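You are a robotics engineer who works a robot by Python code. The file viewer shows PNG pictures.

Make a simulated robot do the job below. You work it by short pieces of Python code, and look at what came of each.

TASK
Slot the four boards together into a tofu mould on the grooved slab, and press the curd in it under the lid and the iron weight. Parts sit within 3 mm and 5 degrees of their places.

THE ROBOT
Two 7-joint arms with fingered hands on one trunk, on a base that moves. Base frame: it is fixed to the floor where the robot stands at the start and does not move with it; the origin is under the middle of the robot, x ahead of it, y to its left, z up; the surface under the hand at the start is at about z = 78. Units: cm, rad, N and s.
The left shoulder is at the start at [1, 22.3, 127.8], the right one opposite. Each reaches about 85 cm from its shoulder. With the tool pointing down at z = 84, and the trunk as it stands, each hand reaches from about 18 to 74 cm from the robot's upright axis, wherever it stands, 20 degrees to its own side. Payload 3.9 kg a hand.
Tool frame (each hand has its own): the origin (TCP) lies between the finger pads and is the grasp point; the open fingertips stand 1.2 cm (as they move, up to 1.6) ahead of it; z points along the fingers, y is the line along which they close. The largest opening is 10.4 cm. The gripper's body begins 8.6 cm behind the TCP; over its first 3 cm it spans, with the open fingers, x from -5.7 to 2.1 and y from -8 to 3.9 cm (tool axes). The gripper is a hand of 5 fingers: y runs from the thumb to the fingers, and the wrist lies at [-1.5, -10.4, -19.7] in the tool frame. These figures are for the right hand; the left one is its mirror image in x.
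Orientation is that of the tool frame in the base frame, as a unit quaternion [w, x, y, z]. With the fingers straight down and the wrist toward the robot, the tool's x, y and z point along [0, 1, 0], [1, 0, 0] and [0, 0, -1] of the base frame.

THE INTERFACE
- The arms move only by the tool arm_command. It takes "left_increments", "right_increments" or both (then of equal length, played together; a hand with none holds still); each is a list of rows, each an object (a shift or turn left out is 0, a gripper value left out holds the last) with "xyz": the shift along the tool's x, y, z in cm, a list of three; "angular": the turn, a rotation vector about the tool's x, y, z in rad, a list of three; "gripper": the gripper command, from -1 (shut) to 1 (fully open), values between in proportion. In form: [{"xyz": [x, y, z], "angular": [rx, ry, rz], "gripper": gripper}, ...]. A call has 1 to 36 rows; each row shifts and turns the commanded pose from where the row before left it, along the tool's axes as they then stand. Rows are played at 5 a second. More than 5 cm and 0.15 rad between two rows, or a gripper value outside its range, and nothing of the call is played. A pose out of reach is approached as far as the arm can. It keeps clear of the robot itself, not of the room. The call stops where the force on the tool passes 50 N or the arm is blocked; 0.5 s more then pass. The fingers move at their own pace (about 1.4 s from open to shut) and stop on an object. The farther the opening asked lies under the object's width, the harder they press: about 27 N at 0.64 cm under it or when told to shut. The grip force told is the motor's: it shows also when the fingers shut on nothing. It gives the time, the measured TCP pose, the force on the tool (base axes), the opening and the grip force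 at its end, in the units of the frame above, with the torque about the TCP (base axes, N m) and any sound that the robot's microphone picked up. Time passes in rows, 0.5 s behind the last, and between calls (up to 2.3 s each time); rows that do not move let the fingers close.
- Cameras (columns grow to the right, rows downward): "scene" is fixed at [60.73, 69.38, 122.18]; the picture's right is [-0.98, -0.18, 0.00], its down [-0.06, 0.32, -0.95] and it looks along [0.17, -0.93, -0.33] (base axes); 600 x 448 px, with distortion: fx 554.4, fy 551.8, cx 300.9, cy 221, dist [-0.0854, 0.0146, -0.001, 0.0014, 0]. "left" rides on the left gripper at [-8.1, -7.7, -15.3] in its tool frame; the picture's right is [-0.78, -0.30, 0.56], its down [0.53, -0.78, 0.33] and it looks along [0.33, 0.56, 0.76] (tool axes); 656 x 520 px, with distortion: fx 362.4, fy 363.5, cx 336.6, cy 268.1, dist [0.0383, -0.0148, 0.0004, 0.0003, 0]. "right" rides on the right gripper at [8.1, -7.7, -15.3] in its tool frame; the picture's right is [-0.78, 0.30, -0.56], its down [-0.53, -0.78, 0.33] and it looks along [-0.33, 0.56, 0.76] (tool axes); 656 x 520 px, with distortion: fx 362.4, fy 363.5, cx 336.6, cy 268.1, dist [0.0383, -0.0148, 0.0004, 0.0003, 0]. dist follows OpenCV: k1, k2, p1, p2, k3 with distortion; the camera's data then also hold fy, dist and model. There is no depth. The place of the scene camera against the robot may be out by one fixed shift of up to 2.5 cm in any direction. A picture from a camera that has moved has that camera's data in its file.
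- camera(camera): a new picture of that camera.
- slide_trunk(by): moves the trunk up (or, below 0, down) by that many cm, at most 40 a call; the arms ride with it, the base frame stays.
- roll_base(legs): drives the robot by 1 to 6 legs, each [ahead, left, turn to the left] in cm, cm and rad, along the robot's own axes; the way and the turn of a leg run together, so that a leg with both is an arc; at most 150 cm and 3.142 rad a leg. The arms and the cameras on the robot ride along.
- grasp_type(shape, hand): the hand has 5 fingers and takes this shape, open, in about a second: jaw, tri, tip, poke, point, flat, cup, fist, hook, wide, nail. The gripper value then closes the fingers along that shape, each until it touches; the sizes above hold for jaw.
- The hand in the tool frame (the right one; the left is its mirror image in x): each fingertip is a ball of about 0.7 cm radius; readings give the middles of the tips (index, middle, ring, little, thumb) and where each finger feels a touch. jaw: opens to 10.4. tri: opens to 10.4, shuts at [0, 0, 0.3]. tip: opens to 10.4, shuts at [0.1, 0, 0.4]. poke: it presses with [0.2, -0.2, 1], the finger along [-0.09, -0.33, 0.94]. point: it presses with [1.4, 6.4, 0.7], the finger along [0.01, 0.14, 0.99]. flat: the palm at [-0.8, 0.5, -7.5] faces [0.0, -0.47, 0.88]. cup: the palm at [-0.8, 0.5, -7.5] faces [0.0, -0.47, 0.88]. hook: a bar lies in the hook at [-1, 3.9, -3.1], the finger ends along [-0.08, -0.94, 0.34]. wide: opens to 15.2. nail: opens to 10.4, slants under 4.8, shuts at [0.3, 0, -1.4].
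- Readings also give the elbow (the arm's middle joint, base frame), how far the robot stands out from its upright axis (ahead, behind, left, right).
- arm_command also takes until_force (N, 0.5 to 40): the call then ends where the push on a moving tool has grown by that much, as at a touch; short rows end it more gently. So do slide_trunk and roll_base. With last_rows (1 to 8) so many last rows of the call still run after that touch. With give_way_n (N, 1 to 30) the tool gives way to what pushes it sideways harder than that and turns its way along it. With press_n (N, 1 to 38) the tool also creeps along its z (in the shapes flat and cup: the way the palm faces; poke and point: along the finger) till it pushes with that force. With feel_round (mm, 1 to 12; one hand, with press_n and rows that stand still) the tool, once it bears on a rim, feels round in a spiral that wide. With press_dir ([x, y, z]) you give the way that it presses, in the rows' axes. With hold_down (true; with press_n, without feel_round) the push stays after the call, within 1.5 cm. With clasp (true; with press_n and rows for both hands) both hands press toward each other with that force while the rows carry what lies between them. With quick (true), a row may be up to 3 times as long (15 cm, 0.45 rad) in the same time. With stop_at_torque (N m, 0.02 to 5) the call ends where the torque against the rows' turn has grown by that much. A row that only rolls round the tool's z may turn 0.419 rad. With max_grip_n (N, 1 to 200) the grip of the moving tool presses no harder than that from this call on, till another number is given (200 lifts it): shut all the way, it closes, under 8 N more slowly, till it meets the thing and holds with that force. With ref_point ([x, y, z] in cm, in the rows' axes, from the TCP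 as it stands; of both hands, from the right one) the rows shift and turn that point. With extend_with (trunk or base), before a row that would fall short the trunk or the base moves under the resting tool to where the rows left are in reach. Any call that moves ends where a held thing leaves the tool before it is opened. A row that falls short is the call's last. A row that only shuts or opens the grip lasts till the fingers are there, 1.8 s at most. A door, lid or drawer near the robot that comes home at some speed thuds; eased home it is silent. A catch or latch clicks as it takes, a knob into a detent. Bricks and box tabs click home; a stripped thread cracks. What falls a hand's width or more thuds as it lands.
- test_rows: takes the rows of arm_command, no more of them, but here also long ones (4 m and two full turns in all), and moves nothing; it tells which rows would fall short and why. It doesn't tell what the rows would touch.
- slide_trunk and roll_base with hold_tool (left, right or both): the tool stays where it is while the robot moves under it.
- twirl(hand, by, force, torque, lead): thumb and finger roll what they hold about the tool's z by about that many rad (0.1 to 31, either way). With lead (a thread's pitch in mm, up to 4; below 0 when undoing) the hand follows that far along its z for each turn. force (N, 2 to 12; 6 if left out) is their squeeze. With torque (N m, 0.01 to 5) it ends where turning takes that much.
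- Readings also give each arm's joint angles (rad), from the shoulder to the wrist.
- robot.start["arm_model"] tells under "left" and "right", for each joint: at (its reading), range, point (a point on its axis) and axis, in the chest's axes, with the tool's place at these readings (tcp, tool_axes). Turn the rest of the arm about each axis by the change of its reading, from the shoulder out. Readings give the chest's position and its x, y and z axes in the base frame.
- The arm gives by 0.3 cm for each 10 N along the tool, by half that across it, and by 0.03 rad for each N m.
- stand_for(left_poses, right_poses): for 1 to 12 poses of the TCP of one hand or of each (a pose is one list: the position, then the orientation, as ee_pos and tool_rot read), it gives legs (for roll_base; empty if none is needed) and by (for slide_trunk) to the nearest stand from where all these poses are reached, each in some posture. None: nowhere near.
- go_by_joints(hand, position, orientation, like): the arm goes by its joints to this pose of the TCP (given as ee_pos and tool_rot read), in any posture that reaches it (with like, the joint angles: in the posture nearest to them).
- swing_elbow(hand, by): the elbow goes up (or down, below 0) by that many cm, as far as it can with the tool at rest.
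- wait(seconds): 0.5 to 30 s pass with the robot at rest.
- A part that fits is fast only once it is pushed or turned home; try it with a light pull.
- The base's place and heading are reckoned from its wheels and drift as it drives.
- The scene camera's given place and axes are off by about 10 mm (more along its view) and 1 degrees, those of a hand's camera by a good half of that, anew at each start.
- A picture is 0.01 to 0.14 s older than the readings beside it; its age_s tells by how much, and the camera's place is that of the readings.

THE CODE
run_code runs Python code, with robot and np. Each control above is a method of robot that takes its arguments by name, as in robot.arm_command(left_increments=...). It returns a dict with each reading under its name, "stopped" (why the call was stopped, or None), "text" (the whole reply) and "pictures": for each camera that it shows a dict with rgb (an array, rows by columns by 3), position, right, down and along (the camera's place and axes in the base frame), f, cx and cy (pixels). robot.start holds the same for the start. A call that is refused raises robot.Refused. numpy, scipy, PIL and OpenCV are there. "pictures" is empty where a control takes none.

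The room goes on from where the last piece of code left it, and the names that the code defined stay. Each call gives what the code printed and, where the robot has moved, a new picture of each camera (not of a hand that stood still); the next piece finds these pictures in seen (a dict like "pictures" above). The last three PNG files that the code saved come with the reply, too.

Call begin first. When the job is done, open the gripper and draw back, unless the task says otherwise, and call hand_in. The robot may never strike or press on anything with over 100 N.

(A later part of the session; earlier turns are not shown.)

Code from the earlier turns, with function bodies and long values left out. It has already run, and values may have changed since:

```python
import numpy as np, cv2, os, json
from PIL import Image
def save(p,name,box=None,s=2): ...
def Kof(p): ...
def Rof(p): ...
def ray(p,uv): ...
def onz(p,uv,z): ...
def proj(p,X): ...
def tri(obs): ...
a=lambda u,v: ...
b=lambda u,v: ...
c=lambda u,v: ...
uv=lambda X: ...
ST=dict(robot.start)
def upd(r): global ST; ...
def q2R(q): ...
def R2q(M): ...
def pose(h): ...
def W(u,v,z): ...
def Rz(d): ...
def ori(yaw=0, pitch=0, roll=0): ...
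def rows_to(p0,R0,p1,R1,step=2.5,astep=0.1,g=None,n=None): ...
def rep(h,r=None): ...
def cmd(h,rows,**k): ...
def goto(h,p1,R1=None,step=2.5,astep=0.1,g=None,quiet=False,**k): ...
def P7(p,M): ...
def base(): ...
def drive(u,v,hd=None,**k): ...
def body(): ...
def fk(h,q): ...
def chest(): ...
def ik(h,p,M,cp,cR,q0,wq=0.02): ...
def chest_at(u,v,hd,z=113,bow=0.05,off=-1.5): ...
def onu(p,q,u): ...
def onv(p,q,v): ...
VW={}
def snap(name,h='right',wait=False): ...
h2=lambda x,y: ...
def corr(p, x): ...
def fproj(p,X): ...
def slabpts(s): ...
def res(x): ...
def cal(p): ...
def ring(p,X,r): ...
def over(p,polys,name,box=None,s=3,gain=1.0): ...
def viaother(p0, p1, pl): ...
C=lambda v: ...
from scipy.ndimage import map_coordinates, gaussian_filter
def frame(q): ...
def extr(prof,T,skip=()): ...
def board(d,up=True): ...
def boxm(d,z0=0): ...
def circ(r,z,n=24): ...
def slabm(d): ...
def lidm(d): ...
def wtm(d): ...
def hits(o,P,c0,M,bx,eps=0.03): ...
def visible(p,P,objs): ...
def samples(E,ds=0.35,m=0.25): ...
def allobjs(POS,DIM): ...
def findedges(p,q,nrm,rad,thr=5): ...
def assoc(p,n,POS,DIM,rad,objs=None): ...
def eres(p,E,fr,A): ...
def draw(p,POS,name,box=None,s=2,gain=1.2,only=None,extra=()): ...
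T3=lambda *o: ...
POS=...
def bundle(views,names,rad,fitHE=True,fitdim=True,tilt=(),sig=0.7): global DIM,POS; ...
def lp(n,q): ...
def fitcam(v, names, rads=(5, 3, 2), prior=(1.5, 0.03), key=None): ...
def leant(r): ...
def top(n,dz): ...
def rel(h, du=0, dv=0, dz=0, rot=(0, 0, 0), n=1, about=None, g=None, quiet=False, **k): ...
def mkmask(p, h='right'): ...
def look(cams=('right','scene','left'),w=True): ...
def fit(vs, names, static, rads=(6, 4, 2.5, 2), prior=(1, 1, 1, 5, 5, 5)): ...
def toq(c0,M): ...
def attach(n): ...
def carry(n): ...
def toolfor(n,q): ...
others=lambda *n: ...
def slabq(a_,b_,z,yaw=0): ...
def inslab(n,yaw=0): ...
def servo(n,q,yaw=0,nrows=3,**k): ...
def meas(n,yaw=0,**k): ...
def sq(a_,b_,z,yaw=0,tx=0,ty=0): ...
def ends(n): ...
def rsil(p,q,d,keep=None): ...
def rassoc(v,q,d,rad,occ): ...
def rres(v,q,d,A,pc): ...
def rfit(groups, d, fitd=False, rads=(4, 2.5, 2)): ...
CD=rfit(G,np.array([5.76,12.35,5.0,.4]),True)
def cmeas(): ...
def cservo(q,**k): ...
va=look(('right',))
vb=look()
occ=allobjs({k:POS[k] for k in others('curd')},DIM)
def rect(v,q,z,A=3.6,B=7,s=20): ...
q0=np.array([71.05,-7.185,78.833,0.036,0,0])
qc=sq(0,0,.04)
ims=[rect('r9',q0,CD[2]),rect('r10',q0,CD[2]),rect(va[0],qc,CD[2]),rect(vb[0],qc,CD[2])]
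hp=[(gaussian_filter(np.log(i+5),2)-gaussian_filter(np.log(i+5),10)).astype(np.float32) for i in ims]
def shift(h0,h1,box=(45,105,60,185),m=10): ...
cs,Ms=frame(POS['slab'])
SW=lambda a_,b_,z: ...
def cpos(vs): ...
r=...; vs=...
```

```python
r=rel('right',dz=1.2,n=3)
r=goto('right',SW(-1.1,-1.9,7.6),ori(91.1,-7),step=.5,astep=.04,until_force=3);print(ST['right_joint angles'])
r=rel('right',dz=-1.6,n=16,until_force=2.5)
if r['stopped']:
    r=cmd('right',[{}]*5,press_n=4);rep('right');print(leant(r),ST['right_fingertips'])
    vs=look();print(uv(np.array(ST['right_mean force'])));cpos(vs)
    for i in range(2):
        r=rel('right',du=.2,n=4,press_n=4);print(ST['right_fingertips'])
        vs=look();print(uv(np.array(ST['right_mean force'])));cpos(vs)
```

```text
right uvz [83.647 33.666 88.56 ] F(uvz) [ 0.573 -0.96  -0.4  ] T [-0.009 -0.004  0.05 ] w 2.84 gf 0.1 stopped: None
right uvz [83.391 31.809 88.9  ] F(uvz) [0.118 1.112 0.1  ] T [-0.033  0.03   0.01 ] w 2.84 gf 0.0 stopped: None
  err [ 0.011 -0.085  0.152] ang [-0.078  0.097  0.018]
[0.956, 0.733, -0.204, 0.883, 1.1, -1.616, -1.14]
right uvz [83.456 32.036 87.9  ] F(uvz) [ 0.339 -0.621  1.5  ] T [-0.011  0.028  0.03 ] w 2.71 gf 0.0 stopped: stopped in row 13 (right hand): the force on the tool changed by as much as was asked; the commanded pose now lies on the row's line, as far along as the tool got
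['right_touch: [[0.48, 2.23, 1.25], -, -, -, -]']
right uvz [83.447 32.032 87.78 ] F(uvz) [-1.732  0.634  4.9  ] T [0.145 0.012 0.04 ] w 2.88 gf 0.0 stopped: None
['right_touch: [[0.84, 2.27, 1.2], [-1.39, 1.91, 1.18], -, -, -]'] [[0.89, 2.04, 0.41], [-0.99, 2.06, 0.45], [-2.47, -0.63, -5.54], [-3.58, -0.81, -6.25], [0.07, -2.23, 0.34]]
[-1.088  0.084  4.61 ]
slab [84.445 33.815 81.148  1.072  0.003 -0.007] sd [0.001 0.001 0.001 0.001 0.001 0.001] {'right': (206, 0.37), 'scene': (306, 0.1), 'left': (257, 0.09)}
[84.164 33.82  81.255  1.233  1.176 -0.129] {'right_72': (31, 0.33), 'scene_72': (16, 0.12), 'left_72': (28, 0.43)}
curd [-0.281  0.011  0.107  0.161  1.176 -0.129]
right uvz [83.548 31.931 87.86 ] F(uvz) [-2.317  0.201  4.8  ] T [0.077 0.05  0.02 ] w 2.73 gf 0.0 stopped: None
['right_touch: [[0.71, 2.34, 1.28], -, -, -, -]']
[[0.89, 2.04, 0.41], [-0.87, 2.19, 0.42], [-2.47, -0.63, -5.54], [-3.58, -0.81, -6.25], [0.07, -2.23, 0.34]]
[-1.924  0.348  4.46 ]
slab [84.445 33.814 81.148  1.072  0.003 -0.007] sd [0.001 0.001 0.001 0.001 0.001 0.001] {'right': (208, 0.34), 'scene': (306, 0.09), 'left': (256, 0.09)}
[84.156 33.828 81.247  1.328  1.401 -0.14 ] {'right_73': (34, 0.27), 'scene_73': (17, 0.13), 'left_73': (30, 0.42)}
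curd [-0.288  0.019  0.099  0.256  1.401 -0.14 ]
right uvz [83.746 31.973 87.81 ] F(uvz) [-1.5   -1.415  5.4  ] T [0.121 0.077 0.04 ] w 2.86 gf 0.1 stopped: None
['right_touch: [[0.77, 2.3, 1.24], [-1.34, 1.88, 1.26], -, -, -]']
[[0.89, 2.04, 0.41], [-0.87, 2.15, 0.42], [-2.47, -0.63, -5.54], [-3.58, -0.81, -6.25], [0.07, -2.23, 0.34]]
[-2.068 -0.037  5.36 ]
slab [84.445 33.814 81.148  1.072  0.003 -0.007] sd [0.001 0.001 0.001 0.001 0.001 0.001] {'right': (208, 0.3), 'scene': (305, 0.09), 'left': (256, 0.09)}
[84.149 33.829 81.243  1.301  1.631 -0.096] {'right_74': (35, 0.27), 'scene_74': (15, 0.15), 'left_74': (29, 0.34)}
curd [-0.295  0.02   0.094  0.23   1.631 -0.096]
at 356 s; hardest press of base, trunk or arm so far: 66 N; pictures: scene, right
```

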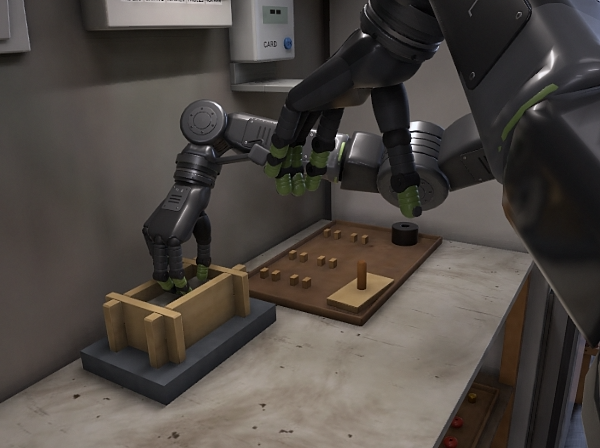

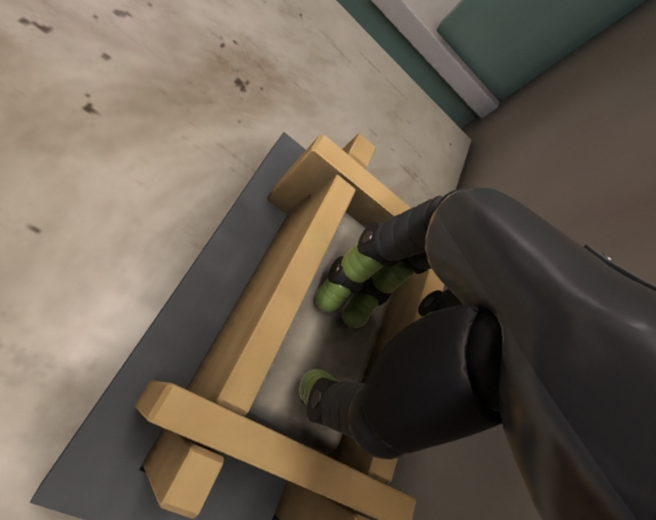

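```python
r=rel('right',dz=6,n=6)
r=goto('right',W(79,32,95),ori(1.1),step=1.5,astep=.1);body()
r=upd(robot.grasp_type(shape='jaw',hand='right'));print(ST['right_fingertips'])
TIP=np.array([-.25,5.88,.33]);Mo=ori(1.1,16)
r=goto('right',SW(-1.2,0,13)-Mo@TIP,Mo,step=1,astep=.05);body()
r=goto('right',SW(-1.2,0,8.6)-Mo@TIP,Mo,step=.6,until_force=3);body();print(leant(r))
tp,tR=pose('right');print([Ms.T@(tp+tR@t-cs) for t in np.array(ST['right_fingertips'])])
vs=look();save(VW[vs[1]],'a.png',(60,150,330,420),4)
```

```text
right uvz [83.844 31.967 93.61 ] F(uvz) [-0.163  1.007  0.8  ] T [ 0.022 -0.002 -0.03 ] w 2.82 gf 0.1 stopped: None
right uvz [78.827 31.938 94.96 ] F(uvz) [ 0.07  -0.187  0.5  ] T [ 0.019  0.007 -0.01 ] w 2.82 gf 0.0 stopped: None
  err [-0.173 -0.062 -0.04 ] ang [-0.027 -0.16   0.182]
elbows L [ 26.104  68.329 112.28 ] R [52.225 11.572 97.09 ] chest [  9.878  31.803 117.48 ] [ 0.941  0.335 -0.04 ] trunk [-29.0, 10.1] out [56.2, 37.3, 28.1, 50.9]
[[0.68, 5.58, 0.38], [-1.1, 5.72, 0.44], [-2.65, 5.02, 0.14], [-4.3, 4.83, -1.46], [-0.05, -5.77, 0.24]]
right uvz [77.685 33.935 92.76 ] F(uvz) [1.311 0.49  0.2  ] T [-0.008 -0.035  0.02 ] w 9.7 gf 0.1 stopped: None
  err [ 0.188  0.004 -0.085] ang [-0.049  0.178  0.071]
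elbows L [ 26.104  68.329 112.28 ] R [48.586  9.625 94.51 ] chest [  9.84   31.789 117.48 ] [ 0.941  0.335 -0.04 ] trunk [-29.0, 10.1] out [57.5, 37.3, 28.1, 49.9]
right uvz [77.305 33.953 88.44 ] F(uvz) [ 0.292 -0.211  0.   ] T [ 0.016 -0.015  0.03 ] w 9.7 gf 0.1 stopped: None
  err [-0.193  0.022 -0.005] ang [-0.031  0.349  0.159]
elbows L [ 26.104  68.329 112.28 ] R [47.021  9.413 92.7  ] chest [  9.84   31.789 117.48 ] [ 0.941  0.335 -0.04 ] trunk [-29.0, 10.1] out [57.3, 37.3, 28.1, 49.5]
[]
[array([-1.391,  0.955,  8.612]), array([-1.37 , -0.786,  8.486]), array([-1.412, -2.495,  8.882]), array([-2.345, -4.024, 10.492]), array([-12.765,   0.259,   5.588])]
at 370 s; hardest press of base, trunk or arm so far: 66 N; pictures: scene, right, a.png
```

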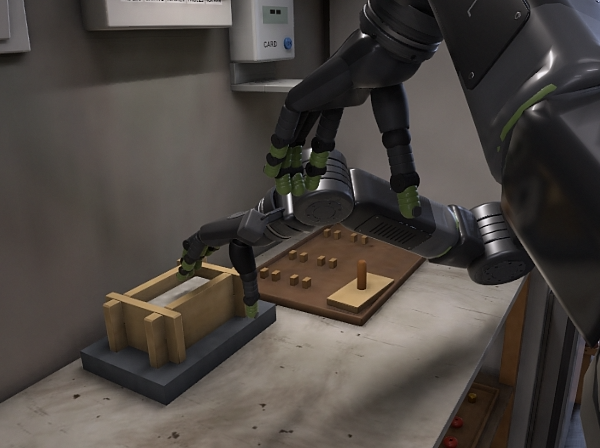

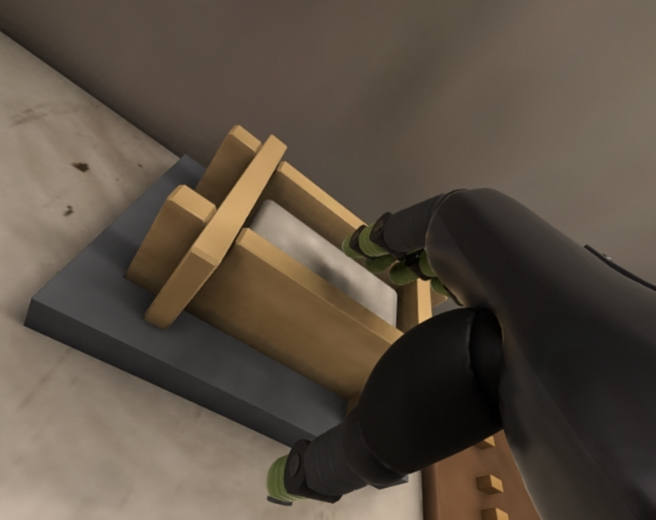

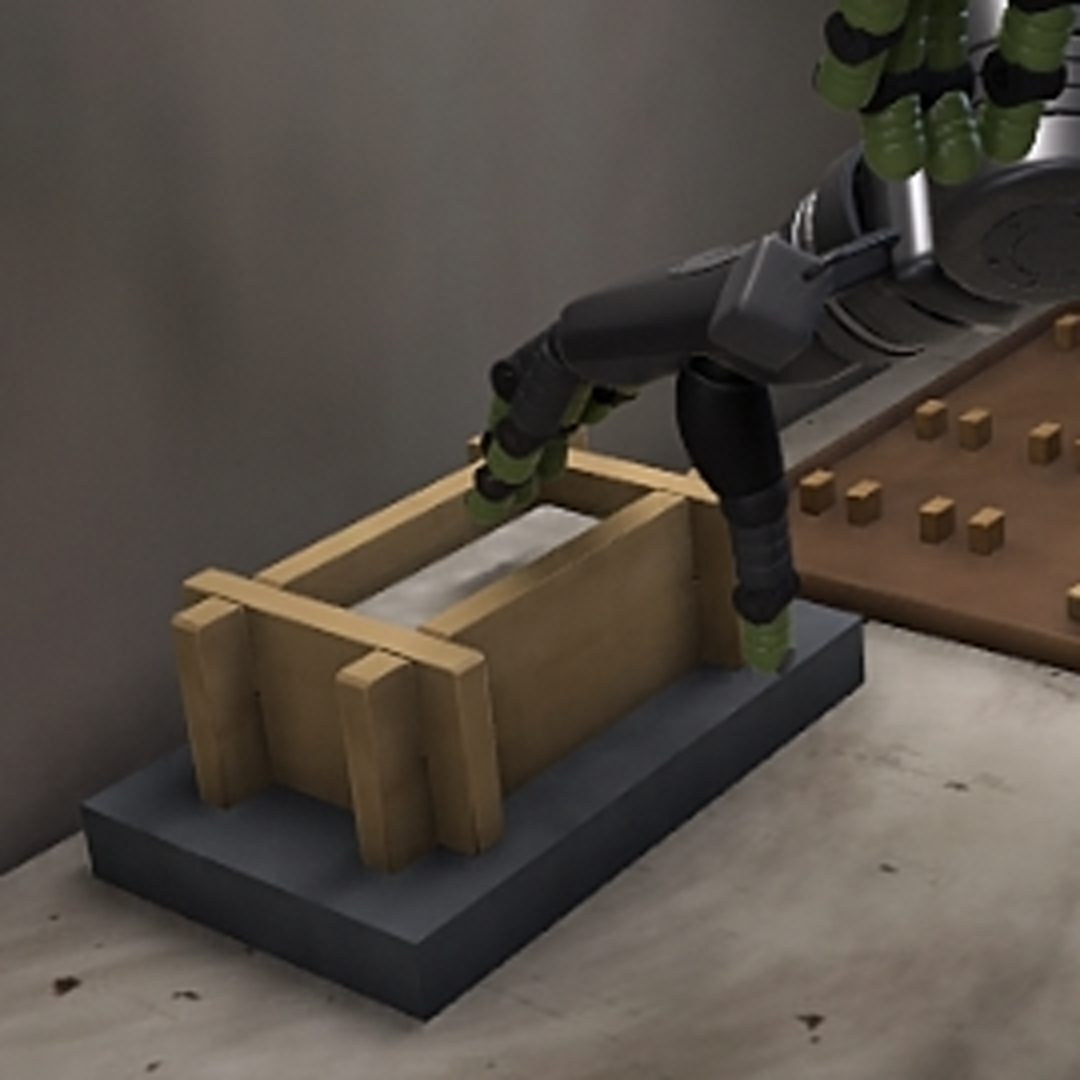

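```python
POS['curd']=sq(-.27,-.02,.04)
r=rel('right',du=.3,dv=.4,dz=-1.6,n=5,until_force=2.5)
r=rel('right',dz=-1.3,n=13,until_force=2.5)
pd=[float(x) for x in pose('right')[1].T@np.array([0,0,-1.])]
def tipsS():
    tp,tR=pose('right');return [Ms.T@(tp+tR@t-cs) for t in np.array(ST['right_fingertips'])[:2]]
def cpos(vs):
    q=POS['curd'].copy();q[2]=POS['slab'][2]+.05;q[4:]=0
    import io,contextlib
    with contextlib.redirect_stdout(io.StringIO()): fit(vs,['slab'],others('slab','curd'),rads=(3,2),prior=(.001,)*6)
    G=[[vs,q,np.array([1,1,.03,5,.1,.1]),occ]];rfit(G,CD,rads=(4,2));POS['curd']=G[0][1];print('curd',inslab('curd'))
if r['stopped']:
    r=cmd('right',[{}]*5,press_n=4,press_dir=pd);rep('right');print(leant(r),tipsS())
    vs=look();print(uv(np.array(ST['right_mean force'])));cpos(vs)
    for i in range(2):
        r=rel('right',du=.2,n=4,press_n=4,press_dir=pd);print(tipsS())
        vs=look();print(uv(np.array(ST['right_mean force'])));cpos(vs)
        if inslab('curd')[0]>-.1:break
```

```text
right uvz [77.77  34.394 86.94 ] F(uvz) [ 0.034 -0.948 -0.5  ] T [ 0.02  -0.025  0.01 ] w 9.7 gf 0.1 stopped: None
right uvz [77.751 34.387 85.74 ] F(uvz) [-0.492 -0.397  1.6  ] T [-0.002 -0.108  0.   ] w 9.7 gf 0.1 stopped: None
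['right_touch: [-, [-1.08, 6.18, 1.12], -, -, -]']
at 377 s; hardest press of base, trunk or arm so far: 66 N; pictures: scene, right
```

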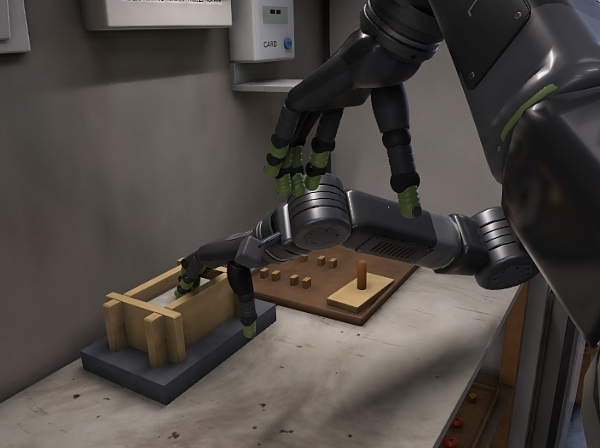

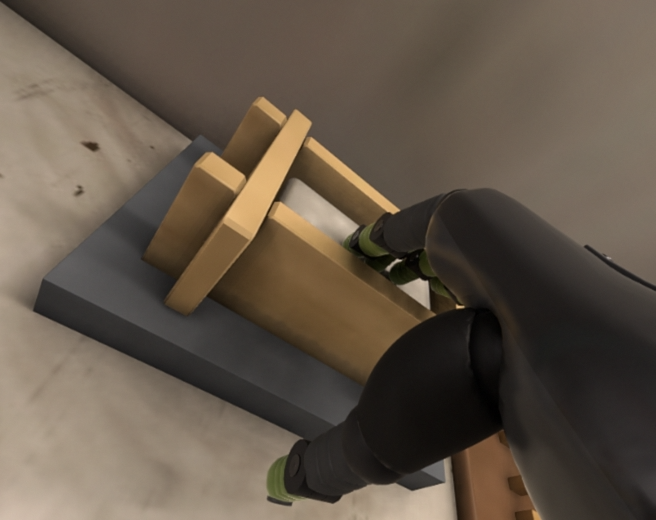

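```python
r=cmd('right',[{}]*5,press_n=4,press_dir=pd);rep('right');print(leant(r),tipsS())
vs=look();print(uv(np.array(ST['right_mean force'])));cpos(vs)
for i in range(3):
    r=rel('right',du=.2,n=4,press_n=4,press_dir=pd);print(tipsS())
    vs=look();print(uv(np.array(ST['right_mean force'])));cpos(vs)
    if inslab('curd')[0]>-.12:break
```

```text
right uvz [77.714 34.373 85.73 ] F(uvz) [ 0.351 -0.082  3.8  ] T [-0.022 -0.254  0.02 ] w 9.7 gf 0.0 stopped: None
['right_touch: [-, [-1.12, 6.2, 1.1], -, -, -]'] [array([-0.997,  1.352,  6.003]), array([-0.812, -0.387,  5.879])]
[1.095 0.185 3.03 ]
[84.287 33.688 81.204  0.433  0.006 -0.001] {'right_76': (17, 0.1), 'scene_76': (16, 0.04), 'left_76': (18, 0.15)}
curd [-0.16  -0.124  0.056 -0.638  0.006 -0.001]
right uvz [77.803 34.278 85.68 ] F(uvz) [-0.386  0.176  4.2  ] T [-0.015 -0.273  0.04 ] w 9.67 gf 0.0 stopped: None
['right_touch: [-, [-1.11, 6.06, 1.2], -, -, -]']
[array([-0.911,  1.266,  5.951]), array([-0.937, -0.505,  5.743])]
[-2.013  0.272  3.79 ]
[84.297 33.708 81.202  0.542  0.009 -0.001] {'right_77': (17, 0.07), 'scene_77': (17, 0.06), 'left_77': (19, 0.18)}
curd [-0.149 -0.104  0.054 -0.529  0.009 -0.001]
right uvz [77.979 34.291 85.8  ] F(uvz) [-0.491  0.457  3.8  ] T [-0.095 -0.26  -0.02 ] w 9.7 gf 0.0 stopped: None
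['right_touch: [-, [-1.16, 6.1, 1.2], -, -, -]']
[array([-0.735,  1.264,  6.08 ]), array([-0.763, -0.505,  5.868])]
[-1.261 -0.14   4.46 ]
[84.268 33.732 81.205  0.264 -0.003 -0.   ] {'right_78': (15, 0.05), 'scene_78': (18, 0.06), 'left_78': (18, 0.07)}
curd [-0.178 -0.079  0.057 -0.807 -0.003 -0.   ]
right uvz [78.283 34.393 85.71 ] F(uvz) [-1.254 -1.216  4.2  ] T [-0.028 -0.267 -0.04 ] w 9.69 gf 0.0 stopped: None
['right_touch: [-, [-1.13, 6.19, 1.11], -, -, -]']
[array([-0.428,  1.361,  5.982]), array([-0.362, -0.369,  5.942])]
[-1.459  0.362  4.2  ]
[84.306 33.704 81.202  0.419  0.007 -0.001] {'right_79': (16, 0.06), 'scene_79': (17, 0.04), 'left_79': (18, 0.15)}
curd [-0.141 -0.107  0.054 -0.653  0.007 -0.001]
at 402 s; hardest press of base, trunk or arm so far: 66 N; pictures: scene, right
```

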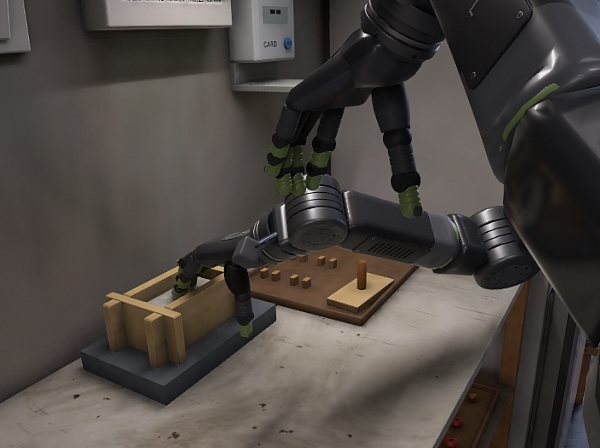

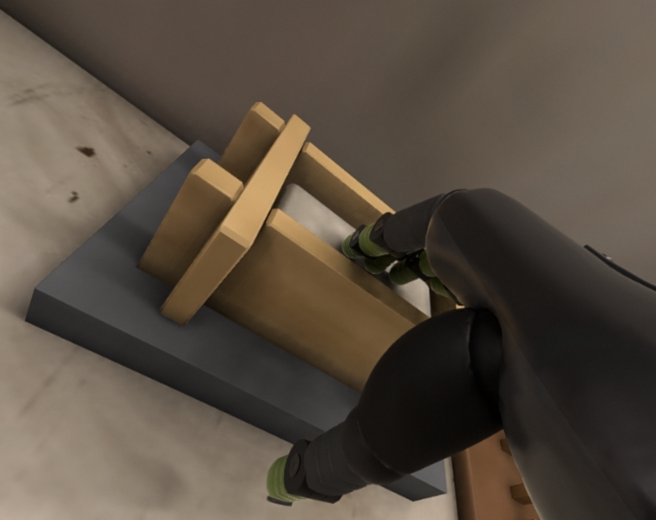

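```python
print(ST['right_fingertips'])
r=rel('right',dz=-.08,n=2)
for i in range(2):
    r=rel('right',du=.15,n=3);print(tipsS(),ST['right_fingertips'][1])
    vs=look();print(uv(np.array(ST['right_mean force'])));cpos(vs)
    if inslab('curd')[0]>-.03:break
A_=VW['scene_76']['rgb'][255:315,130:240];B_=VW[vs[1]]['rgb'][255:315,130:240]
save(np.vstack([A_,B_]),'a.png',None,9)
```

```text
[[0.66, 5.89, 0.28], [-1.07, 5.94, 0.33], [-2.79, 5.93, 0.02], [-4.28, 5.58, -1.89], [0.01, -5.88, 0.12]]
right uvz [78.321 34.376 85.7  ] F(uvz) [-1.943 -0.513  4.3  ] T [-0.066 -0.281 -0.05 ] w 9.67 gf 0.0 stopped: None
['right_touch: [-, [-1.19, 6.3, 1.15], -, -, -]']
right uvz [78.265 34.44  85.7  ] F(uvz) [-1.896 -0.068  6.9  ] T [-0.044 -0.369  0.   ] w 9.73 gf 0.0 stopped: None
['right_touch: [-, [-1.12, 6.09, 1.14], -, -, -]']
[array([-0.452,  1.423,  5.995]), array([-0.428, -0.316,  5.866])] [-1.08, 5.87, 0.4]
[-2.072 -0.113  4.93 ]
[84.346 33.679 81.2    0.768  0.014 -0.001] {'right_80': (15, 0.08), 'scene_80': (17, 0.07), 'left_80': (18, 0.16)}
curd [-0.101 -0.134  0.052 -0.304  0.014 -0.001]
right uvz [78.504 34.316 85.71 ] F(uvz) [-0.514  1.089  4.3  ] T [-0.081 -0.297  0.05 ] w 9.69 gf 0.1 stopped: None
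['right_touch: [-, [-1.05, 6.11, 1.16], -, -, -]']
[array([-0.211,  1.305,  5.981]), array([-0.262, -0.515,  5.801])] [-1.16, 5.78, 0.43]
[-1.663  0.851  4.94 ]
[84.309 33.705 81.203  0.246  0.003 -0.001] {'right_81': (17, 0.05), 'scene_81': (17, 0.03), 'left_81': (18, 0.13)}
curd [-0.137 -0.106  0.055 -0.826  0.003 -0.001]
at 414 s; hardest press of base, trunk or arm so far: 66 N; pictures: scene, right, a.png
```

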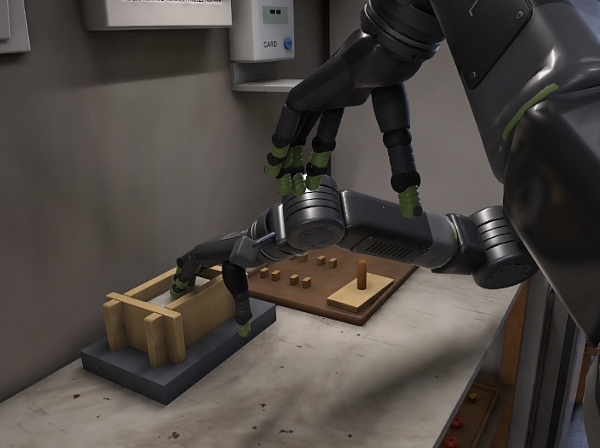

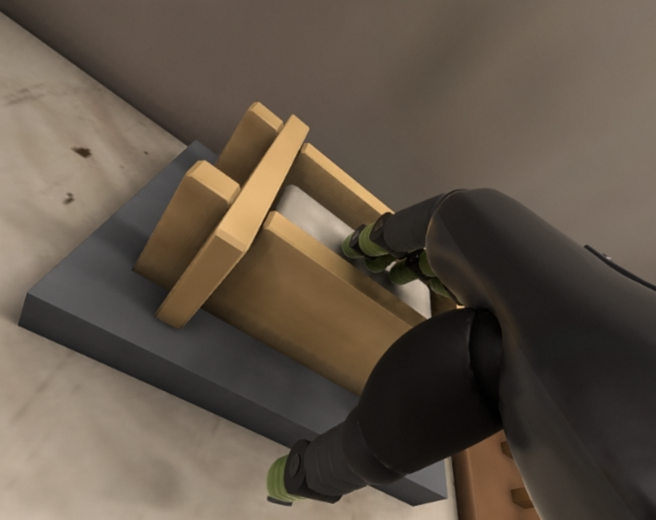

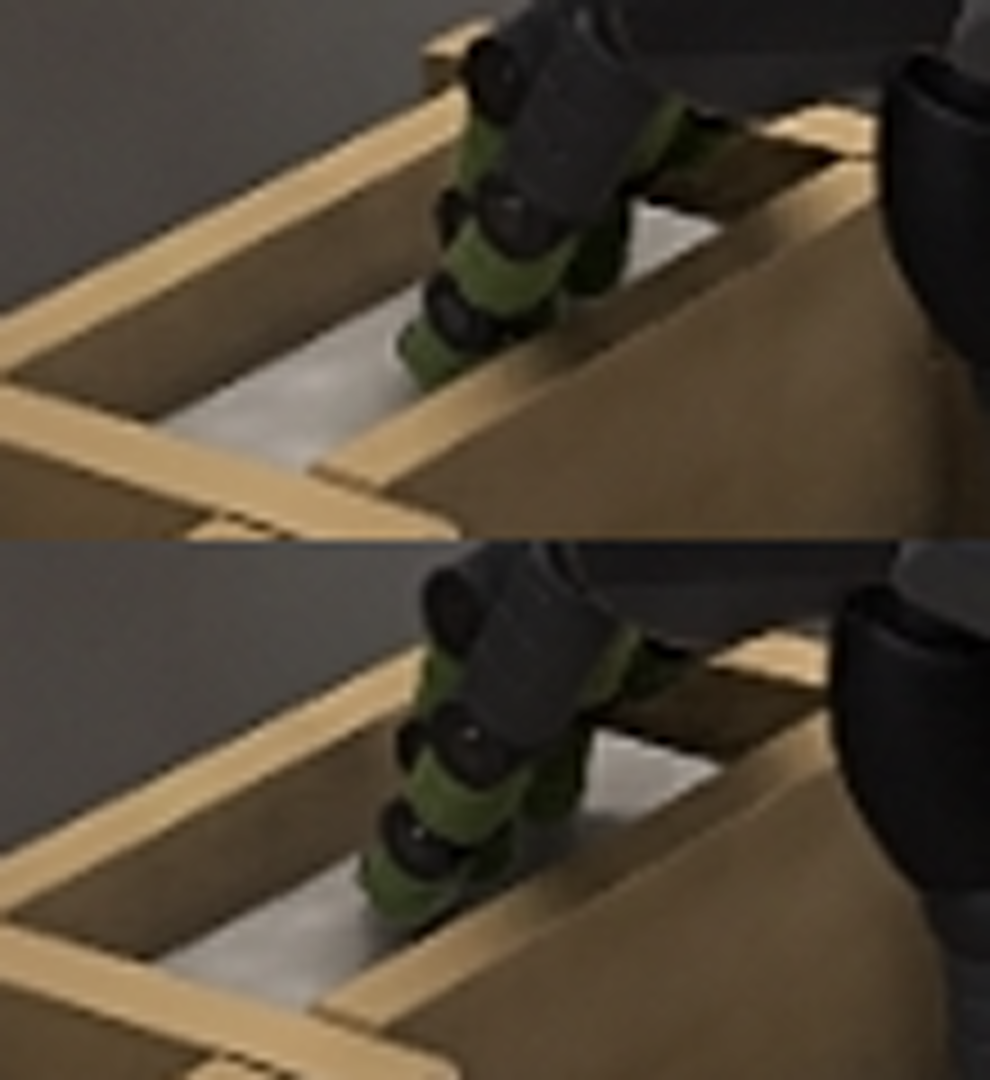

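```python
r=rel('right',dz=5,n=6)
TIP=np.array([-2.8,5.93,0.02]);Mo=ori(1.1,8,35)
r=goto('right',SW(-1.3,0,12)-Mo@TIP,Mo,step=1,astep=.06);body();print(ST['right_joint angles'])
r=goto('right',SW(-1.3,0,8.0)-Mo@TIP,Mo,step=.6,until_force=2.5);body();print(leant(r))
tp,tR=pose('right');print([Ms.T@(tp+tR@t-cs) for t in np.array(ST['right_fingertips'])])
vs=look();save(VW[vs[1]],'a.png',(60,150,330,420),4)
```

```text
right uvz [78.665 34.312 90.23 ] F(uvz) [ 0.129 -0.059  0.9  ] T [-0.026  0.012  0.02 ] w 9.67 gf 0.0 stopped: None
right uvz [77.066 36.02  94.03 ] F(uvz) [ 0.222 -0.024 -0.3  ] T [-0.012 -0.026  0.02 ] w 9.67 gf 0.0 stopped: None
  err [0.062 0.066 0.1  ] ang [-0.408  0.066 -0.253]
elbows L [ 26.099  67.943 111.92 ] R [44.682  7.759 91.5  ] chest [  9.907  31.868 117.55 ] [ 0.941  0.335 -0.04 ] trunk [-29.0, 10.1] out [58.5, 37.3, 28.1, 49.1]
[0.237, 0.599, 0.236, 1.932, 0.539, -1.234, 0.857]
right uvz [76.911 36.005 89.93 ] F(uvz) [-0.304  0.527 -0.5  ] T [ 0.007 -0.019 -0.01 ] w 9.67 gf 0.0 stopped: None
  err [-0.092  0.051  0.   ] ang [-0.076  0.28   0.029]
elbows L [ 26.099  67.943 111.92 ] R [42.785  7.295 90.7  ] chest [  9.907  31.868 117.55 ] [ 0.941  0.335 -0.04 ] trunk [-29.0, 10.1] out [58.3, 37.3, 28.1, 49.2]
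[]
[array([-1.675,  3.041,  9.723]), array([-1.48 ,  1.665,  8.672]), array([-1.394,  0.061,  7.987]), array([-1.835, -2.253,  8.65 ]), array([-13.304,   2.4  ,   7.897])]
at 427 s; hardest press of base, trunk or arm so far: 66 N; pictures: scene, right, a.png
```

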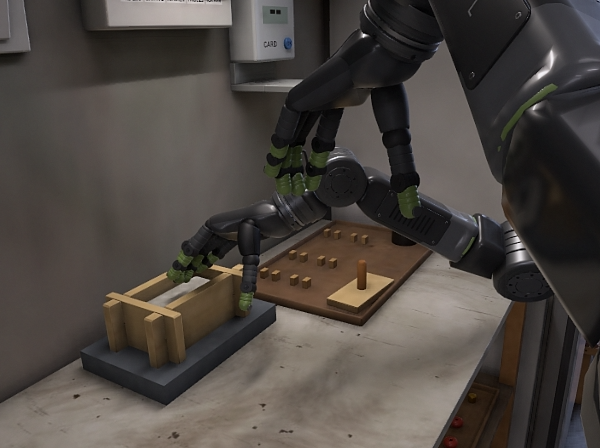

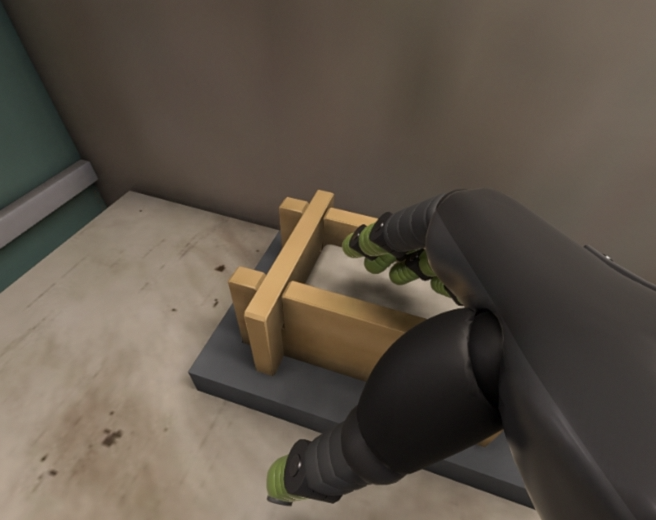

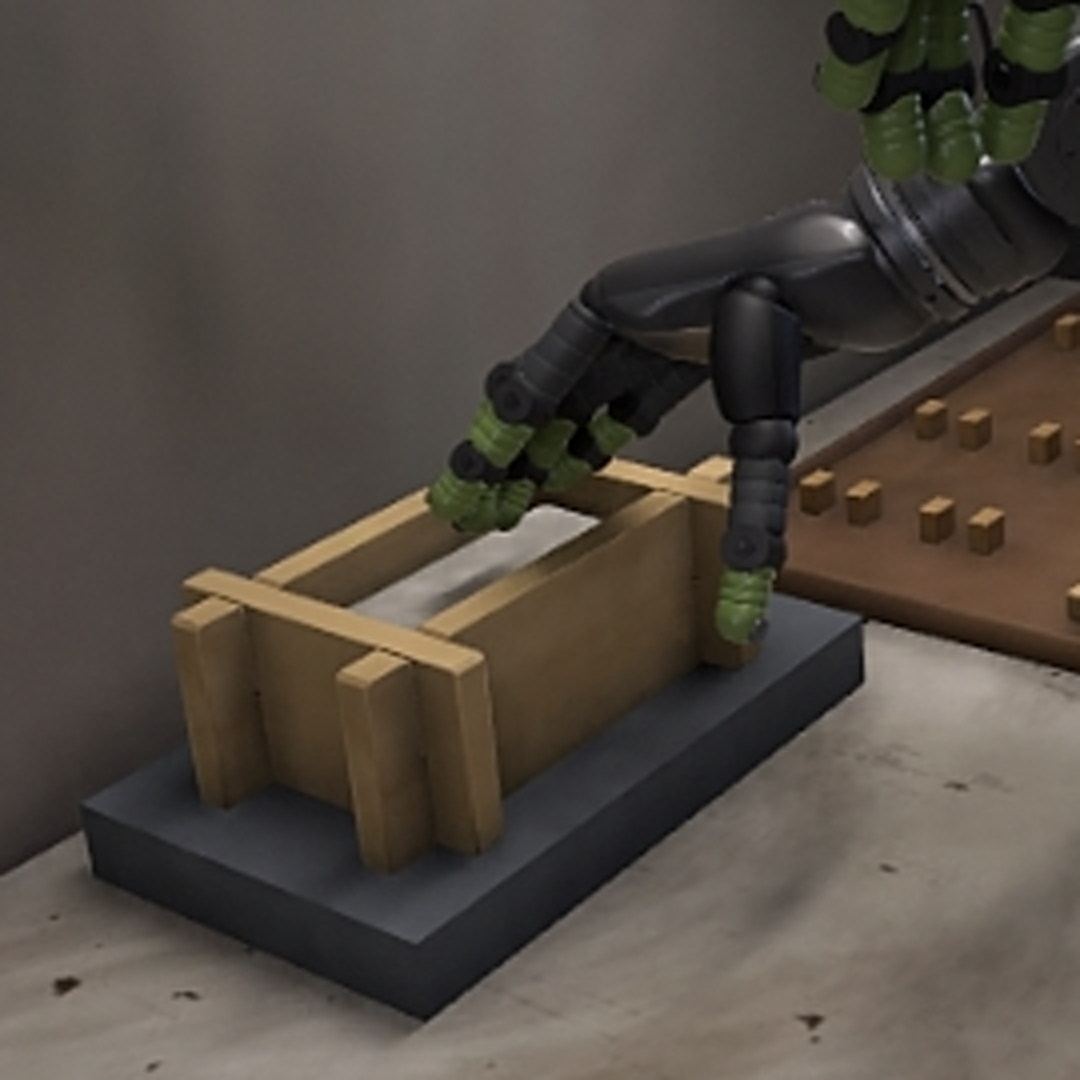

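```python
r=rel('right',du=.15,dz=-1.5,n=6,until_force=2.5)
if not r['stopped']: r=rel('right',dz=-1.0,n=10,until_force=2.5)
def tipsS():
    tp,tR=pose('right');return Ms.T@(tp+tR@np.array(ST['right_fingertips'][2])-cs),ST['right_fingertips'][2]
print(tipsS());body()
pd=[float(x) for x in pose('right')[1].T@np.array([0,0,-1.])]
r=cmd('right',[{}]*5,press_n=4,press_dir=pd);rep('right');print(leant(r),tipsS())
vs=look();print(uv(np.array(ST['right_mean force'])));cpos(vs);u0=inslab('curd')[0];vref=vs
for i in range(2):
    r=rel('right',du=.2,n=4);print(tipsS())
    vs=look();print(uv(np.array(ST['right_mean force'])));cpos(vs)
    if inslab('curd')[0]>u0+.18:break
```

```text
right uvz [77.074 36.055 88.62 ] F(uvz) [ 0.327 -0.305  0.1  ] T [-0.009 -0.004 -0.04 ] w 9.67 gf 0.0 stopped: None
right uvz [77.037 35.956 87.67 ] F(uvz) [0.363 0.456 1.7  ] T [-0.009 -0.089  0.03 ] w 9.67 gf 0.1 stopped: stopped in row 10 (right hand): the force on the tool changed by as much as was asked; the commanded pose now lies on the row's line, as far along as the tool got
['right_touch: [-, -, [-3.12, 6.49, 0.55], -, -]']
(array([-1.183,  0.086,  5.868]), [-2.69, 6.02, 0.02])
elbows L [ 26.099  67.943 111.92 ] R [41.509  7.566 89.95 ] chest [  9.885  31.87  117.55 ] [ 0.941  0.335 -0.039] trunk [-29.0, 10.1] out [58.4, 37.3, 28.1, 49.2]
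right uvz [77.06  35.922 87.71 ] F(uvz) [-1.147  0.212  3.2  ] T [-0.094 -0.206  0.01 ] w 9.67 gf 0.0 stopped: None
['right_touch: [-, -, [-3.05, 6.38, 0.73], -, -]'] (array([-1.16 ,  0.053,  5.907]), [-2.69, 6.02, 0.02])
[-0.14 -0.34  3.83]
[84.279 33.786 81.201  0.049  0.014 -0.003] {'right_83': (14, 0.13), 'scene_83': (13, 0.08), 'left_83': (14, 0.38)}
curd [-0.166 -0.025  0.053 -1.022  0.014 -0.003]
right uvz [77.339 36.005 87.71 ] F(uvz) [-2.213 -0.934  4.5  ] T [-0.144 -0.299 -0.06 ] w 9.67 gf 0.1 stopped: None
['right_touch: [-, -, [-3.05, 6.34, 0.73], -, -]']
(array([-1.113,  0.009,  5.791]), [-2.84, 5.77, 0.03])
[-1.49   0.703  4.05 ]
[84.282 33.792 81.197  0.02   0.013 -0.002] {'right_84': (14, 0.08), 'scene_84': (13, 0.11), 'left_84': (13, 0.52)}
curd [-0.162 -0.019  0.049 -1.052  0.013 -0.002]
right uvz [77.388 35.874 87.66 ] F(uvz) [-0.538  0.012  4.3  ] T [-0.086 -0.342 -0.03 ] w 9.67 gf 0.1 stopped: None
['right_touch: [-, -, [-3.07, 6.29, 0.68], -, -]']
(array([-1.006, -0.031,  5.893]), [-2.69, 5.85, -0.04])
[-1.413 -0.133  5.05 ]
[84.304 33.78  81.201  0.323  0.014 -0.002] {'right_85': (14, 0.11), 'scene_85': (14, 0.09), 'left_85': (14, 0.36)}
curd [-0.141 -0.031  0.053 -0.749  0.014 -0.002]
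at 449 s; hardest press of base, trunk or arm so far: 66 N; pictures: scene, right
```

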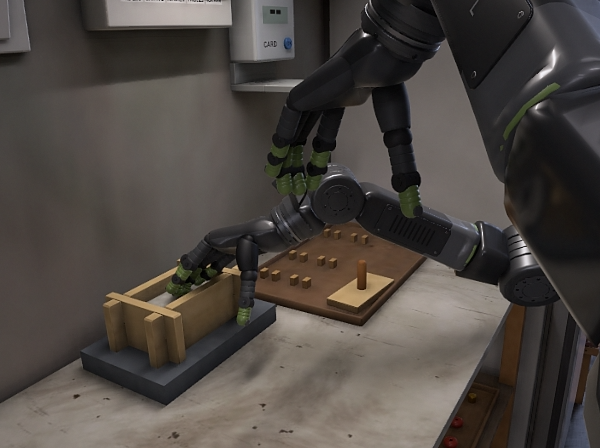

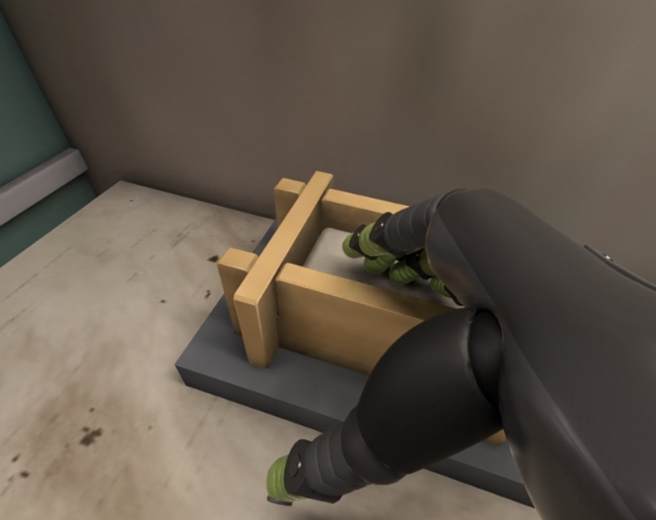

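```python
r=rel('right',dz=6,n=6)
r=goto('right',W(76,34,95),ori(1.1,10),step=1,astep=.07);body()
r=upd(robot.grasp_type(shape='wide',hand='right'));r=cmd('right',[{'gripper':1}]*3);print(ST['right_fingertips'])
TIP=np.mean(np.array(ST['right_fingertips'])[:2],0);Mo=ori(1.1,20)
r=goto('right',SW(-.7,.2,12)-Mo@TIP,Mo,step=1,astep=.05);body()
r=goto('right',SW(-.7,.2,8.6)-Mo@TIP,Mo,step=.6,until_force=3);body();print(leant(r))
tp,tR=pose('right');print([Ms.T@(tp+tR@t-cs) for t in np.array(ST['right_fingertips'])])
vs=look();save(VW[vs[1]],'a.png',(60,150,330,420),4)
```

```text
right uvz [77.652 36.079 93.36 ] F(uvz) [-0.199  0.246 -0.4  ] T [-0.012 -0.026  0.   ] w 9.67 gf 0.2 stopped: None
right uvz [75.973 33.861 95.14 ] F(uvz) [-0.305 -0.327 -1.1  ] T [-0.034 -0.023  0.01 ] w 9.67 gf 0.0 stopped: None
  err [-0.027 -0.139  0.14 ] ang [0.013 0.204 0.029]
elbows L [ 25.987  68.413 111.93 ] R [50.616  9.764 96.17 ] chest [  9.88   31.911 117.53 ] [ 0.941  0.335 -0.04 ] trunk [-29.0, 10.1] out [56.3, 37.3, 28.1, 51.3]
[[0.6, 8.14, -1.44], [-1.14, 8.28, -1.27], [-2.75, 8.38, -1.75], [-4.59, 7.76, -3.77], [0.06, -8.33, -1.49]]
right uvz [76.441 34.207 89.24 ] F(uvz) [-0.573  0.106 -0.2  ] T [-0.006 -0.013 -0.01 ] w 15.16 gf 0.0 stopped: None
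  err [-0.044  0.075  0.173] ang [-0.412 -0.084  0.073]
elbows L [ 25.987  68.413 111.93 ] R [47.064  7.443 93.54 ] chest [  9.857  31.86  117.54 ] [ 0.941  0.335 -0.04 ] trunk [-29.0, 10.1] out [58.0, 37.3, 28.1, 51.0]
right uvz [76.622 34.039 85.4  ] F(uvz) [-0.094 -0.035 -0.7  ] T [-0.05  -0.008  0.01 ] w 15.16 gf 0.1 stopped: None
  err [ 0.136 -0.093 -0.267] ang [0.179 0.058 0.164]
elbows L [ 25.987  68.413 111.93 ] R [45.835  6.76  92.57 ] chest [  9.857  31.86  117.54 ] [ 0.941  0.335 -0.04 ] trunk [-29.0, 10.1] out [58.0, 37.3, 28.1, 50.3]
[]
[array([-0.654,  0.984,  8.376]), array([-0.459, -0.755,  8.259]), array([-0.523, -2.366,  8.741]), array([-1.787, -4.215, 10.425]), array([-16.158,   0.407,   2.821])]
at 462 s; hardest press of base, trunk or arm so far: 66 N; pictures: scene, right, a.png
```

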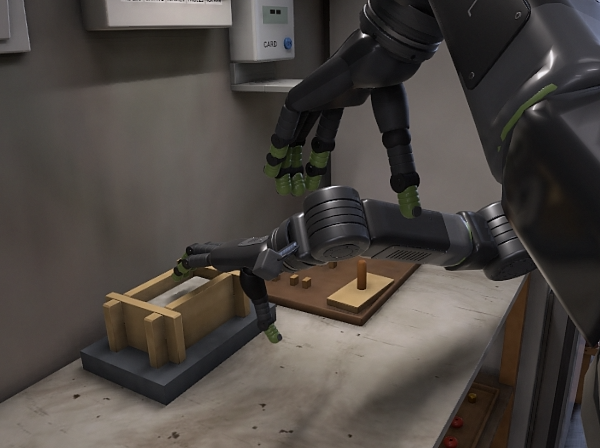

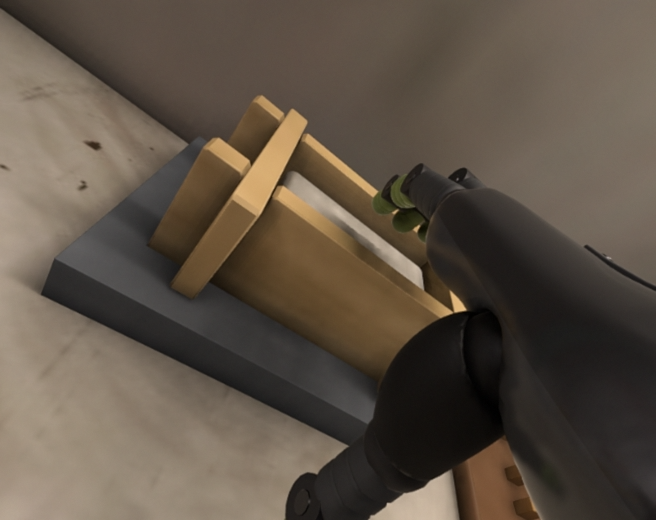

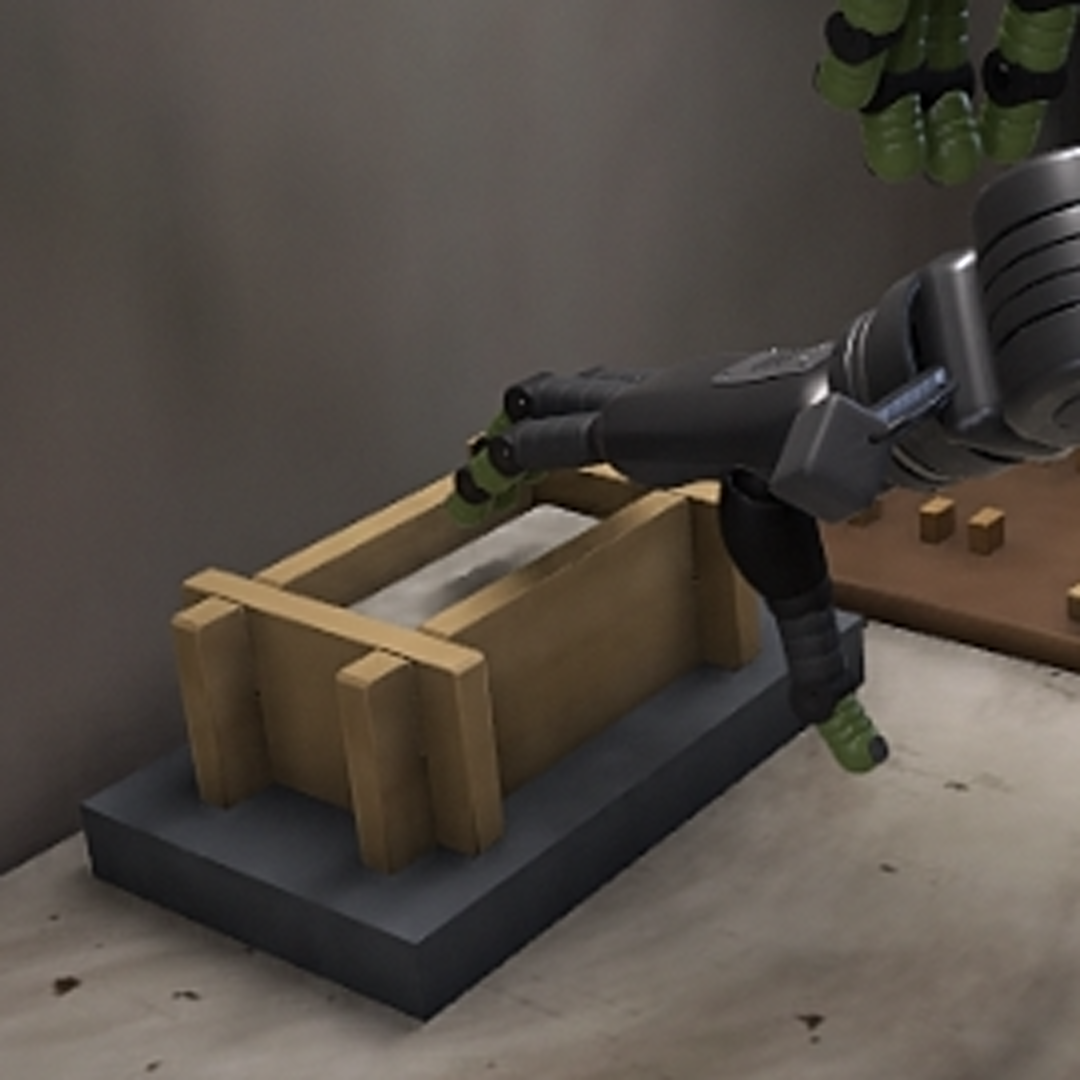

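```python
r=rel('right',dv=.4,dz=-1.4,n=8,until_force=2)
if not r['stopped']: r=rel('right',dz=-1.4,n=14,until_force=2)
def tipsS():
    tp,tR=pose('right');return Ms.T@(tp+tR@np.array(ST['right_fingertips'][1])-cs),ST['right_fingertips'][1]
print(tipsS());body()
vs=look();print(uv(np.array(ST['right_mean force'])),leant(ST));cpos(vs);save(VW[vs[1]],'a.png',(60,200,330,400),4)
```

```text
right uvz [76.603 34.459 84.03 ] F(uvz) [0.41  0.046 0.   ] T [-0.011  0.028  0.01 ] w 15.16 gf 0.1 stopped: None
right uvz [76.586 34.506 82.96 ] F(uvz) [-0.34  -0.234  1.6  ] T [-0.02  -0.146 -0.02 ] w 15.2 gf 0.1 stopped: None
['right_touch: [-, [-1.11, 8.07, -0.84], -, -, -]']
(array([-0.497, -0.289,  5.839]), [-1.14, 8.28, -1.27])
elbows L [ 25.987  68.413 111.93 ] R [44.394  7.331 91.87 ] chest [  9.812  31.864 117.54 ] [ 0.941  0.335 -0.039] trunk [-29.0, 10.1] out [58.3, 37.3, 28.1, 49.6]
[-0.839 -0.612  1.46 ] []
[84.305 33.714 81.22  -0.04   0.016 -0.01 ] {'right_87': (13, 0.12), 'scene_87': (12, 0.08), 'left_87': (18, 0.13)}
curd [-0.141 -0.097  0.073 -1.112  0.016 -0.01 ]
at 468 s; hardest press of base, trunk or arm so far: 66 N; pictures: scene, right, a.png
```

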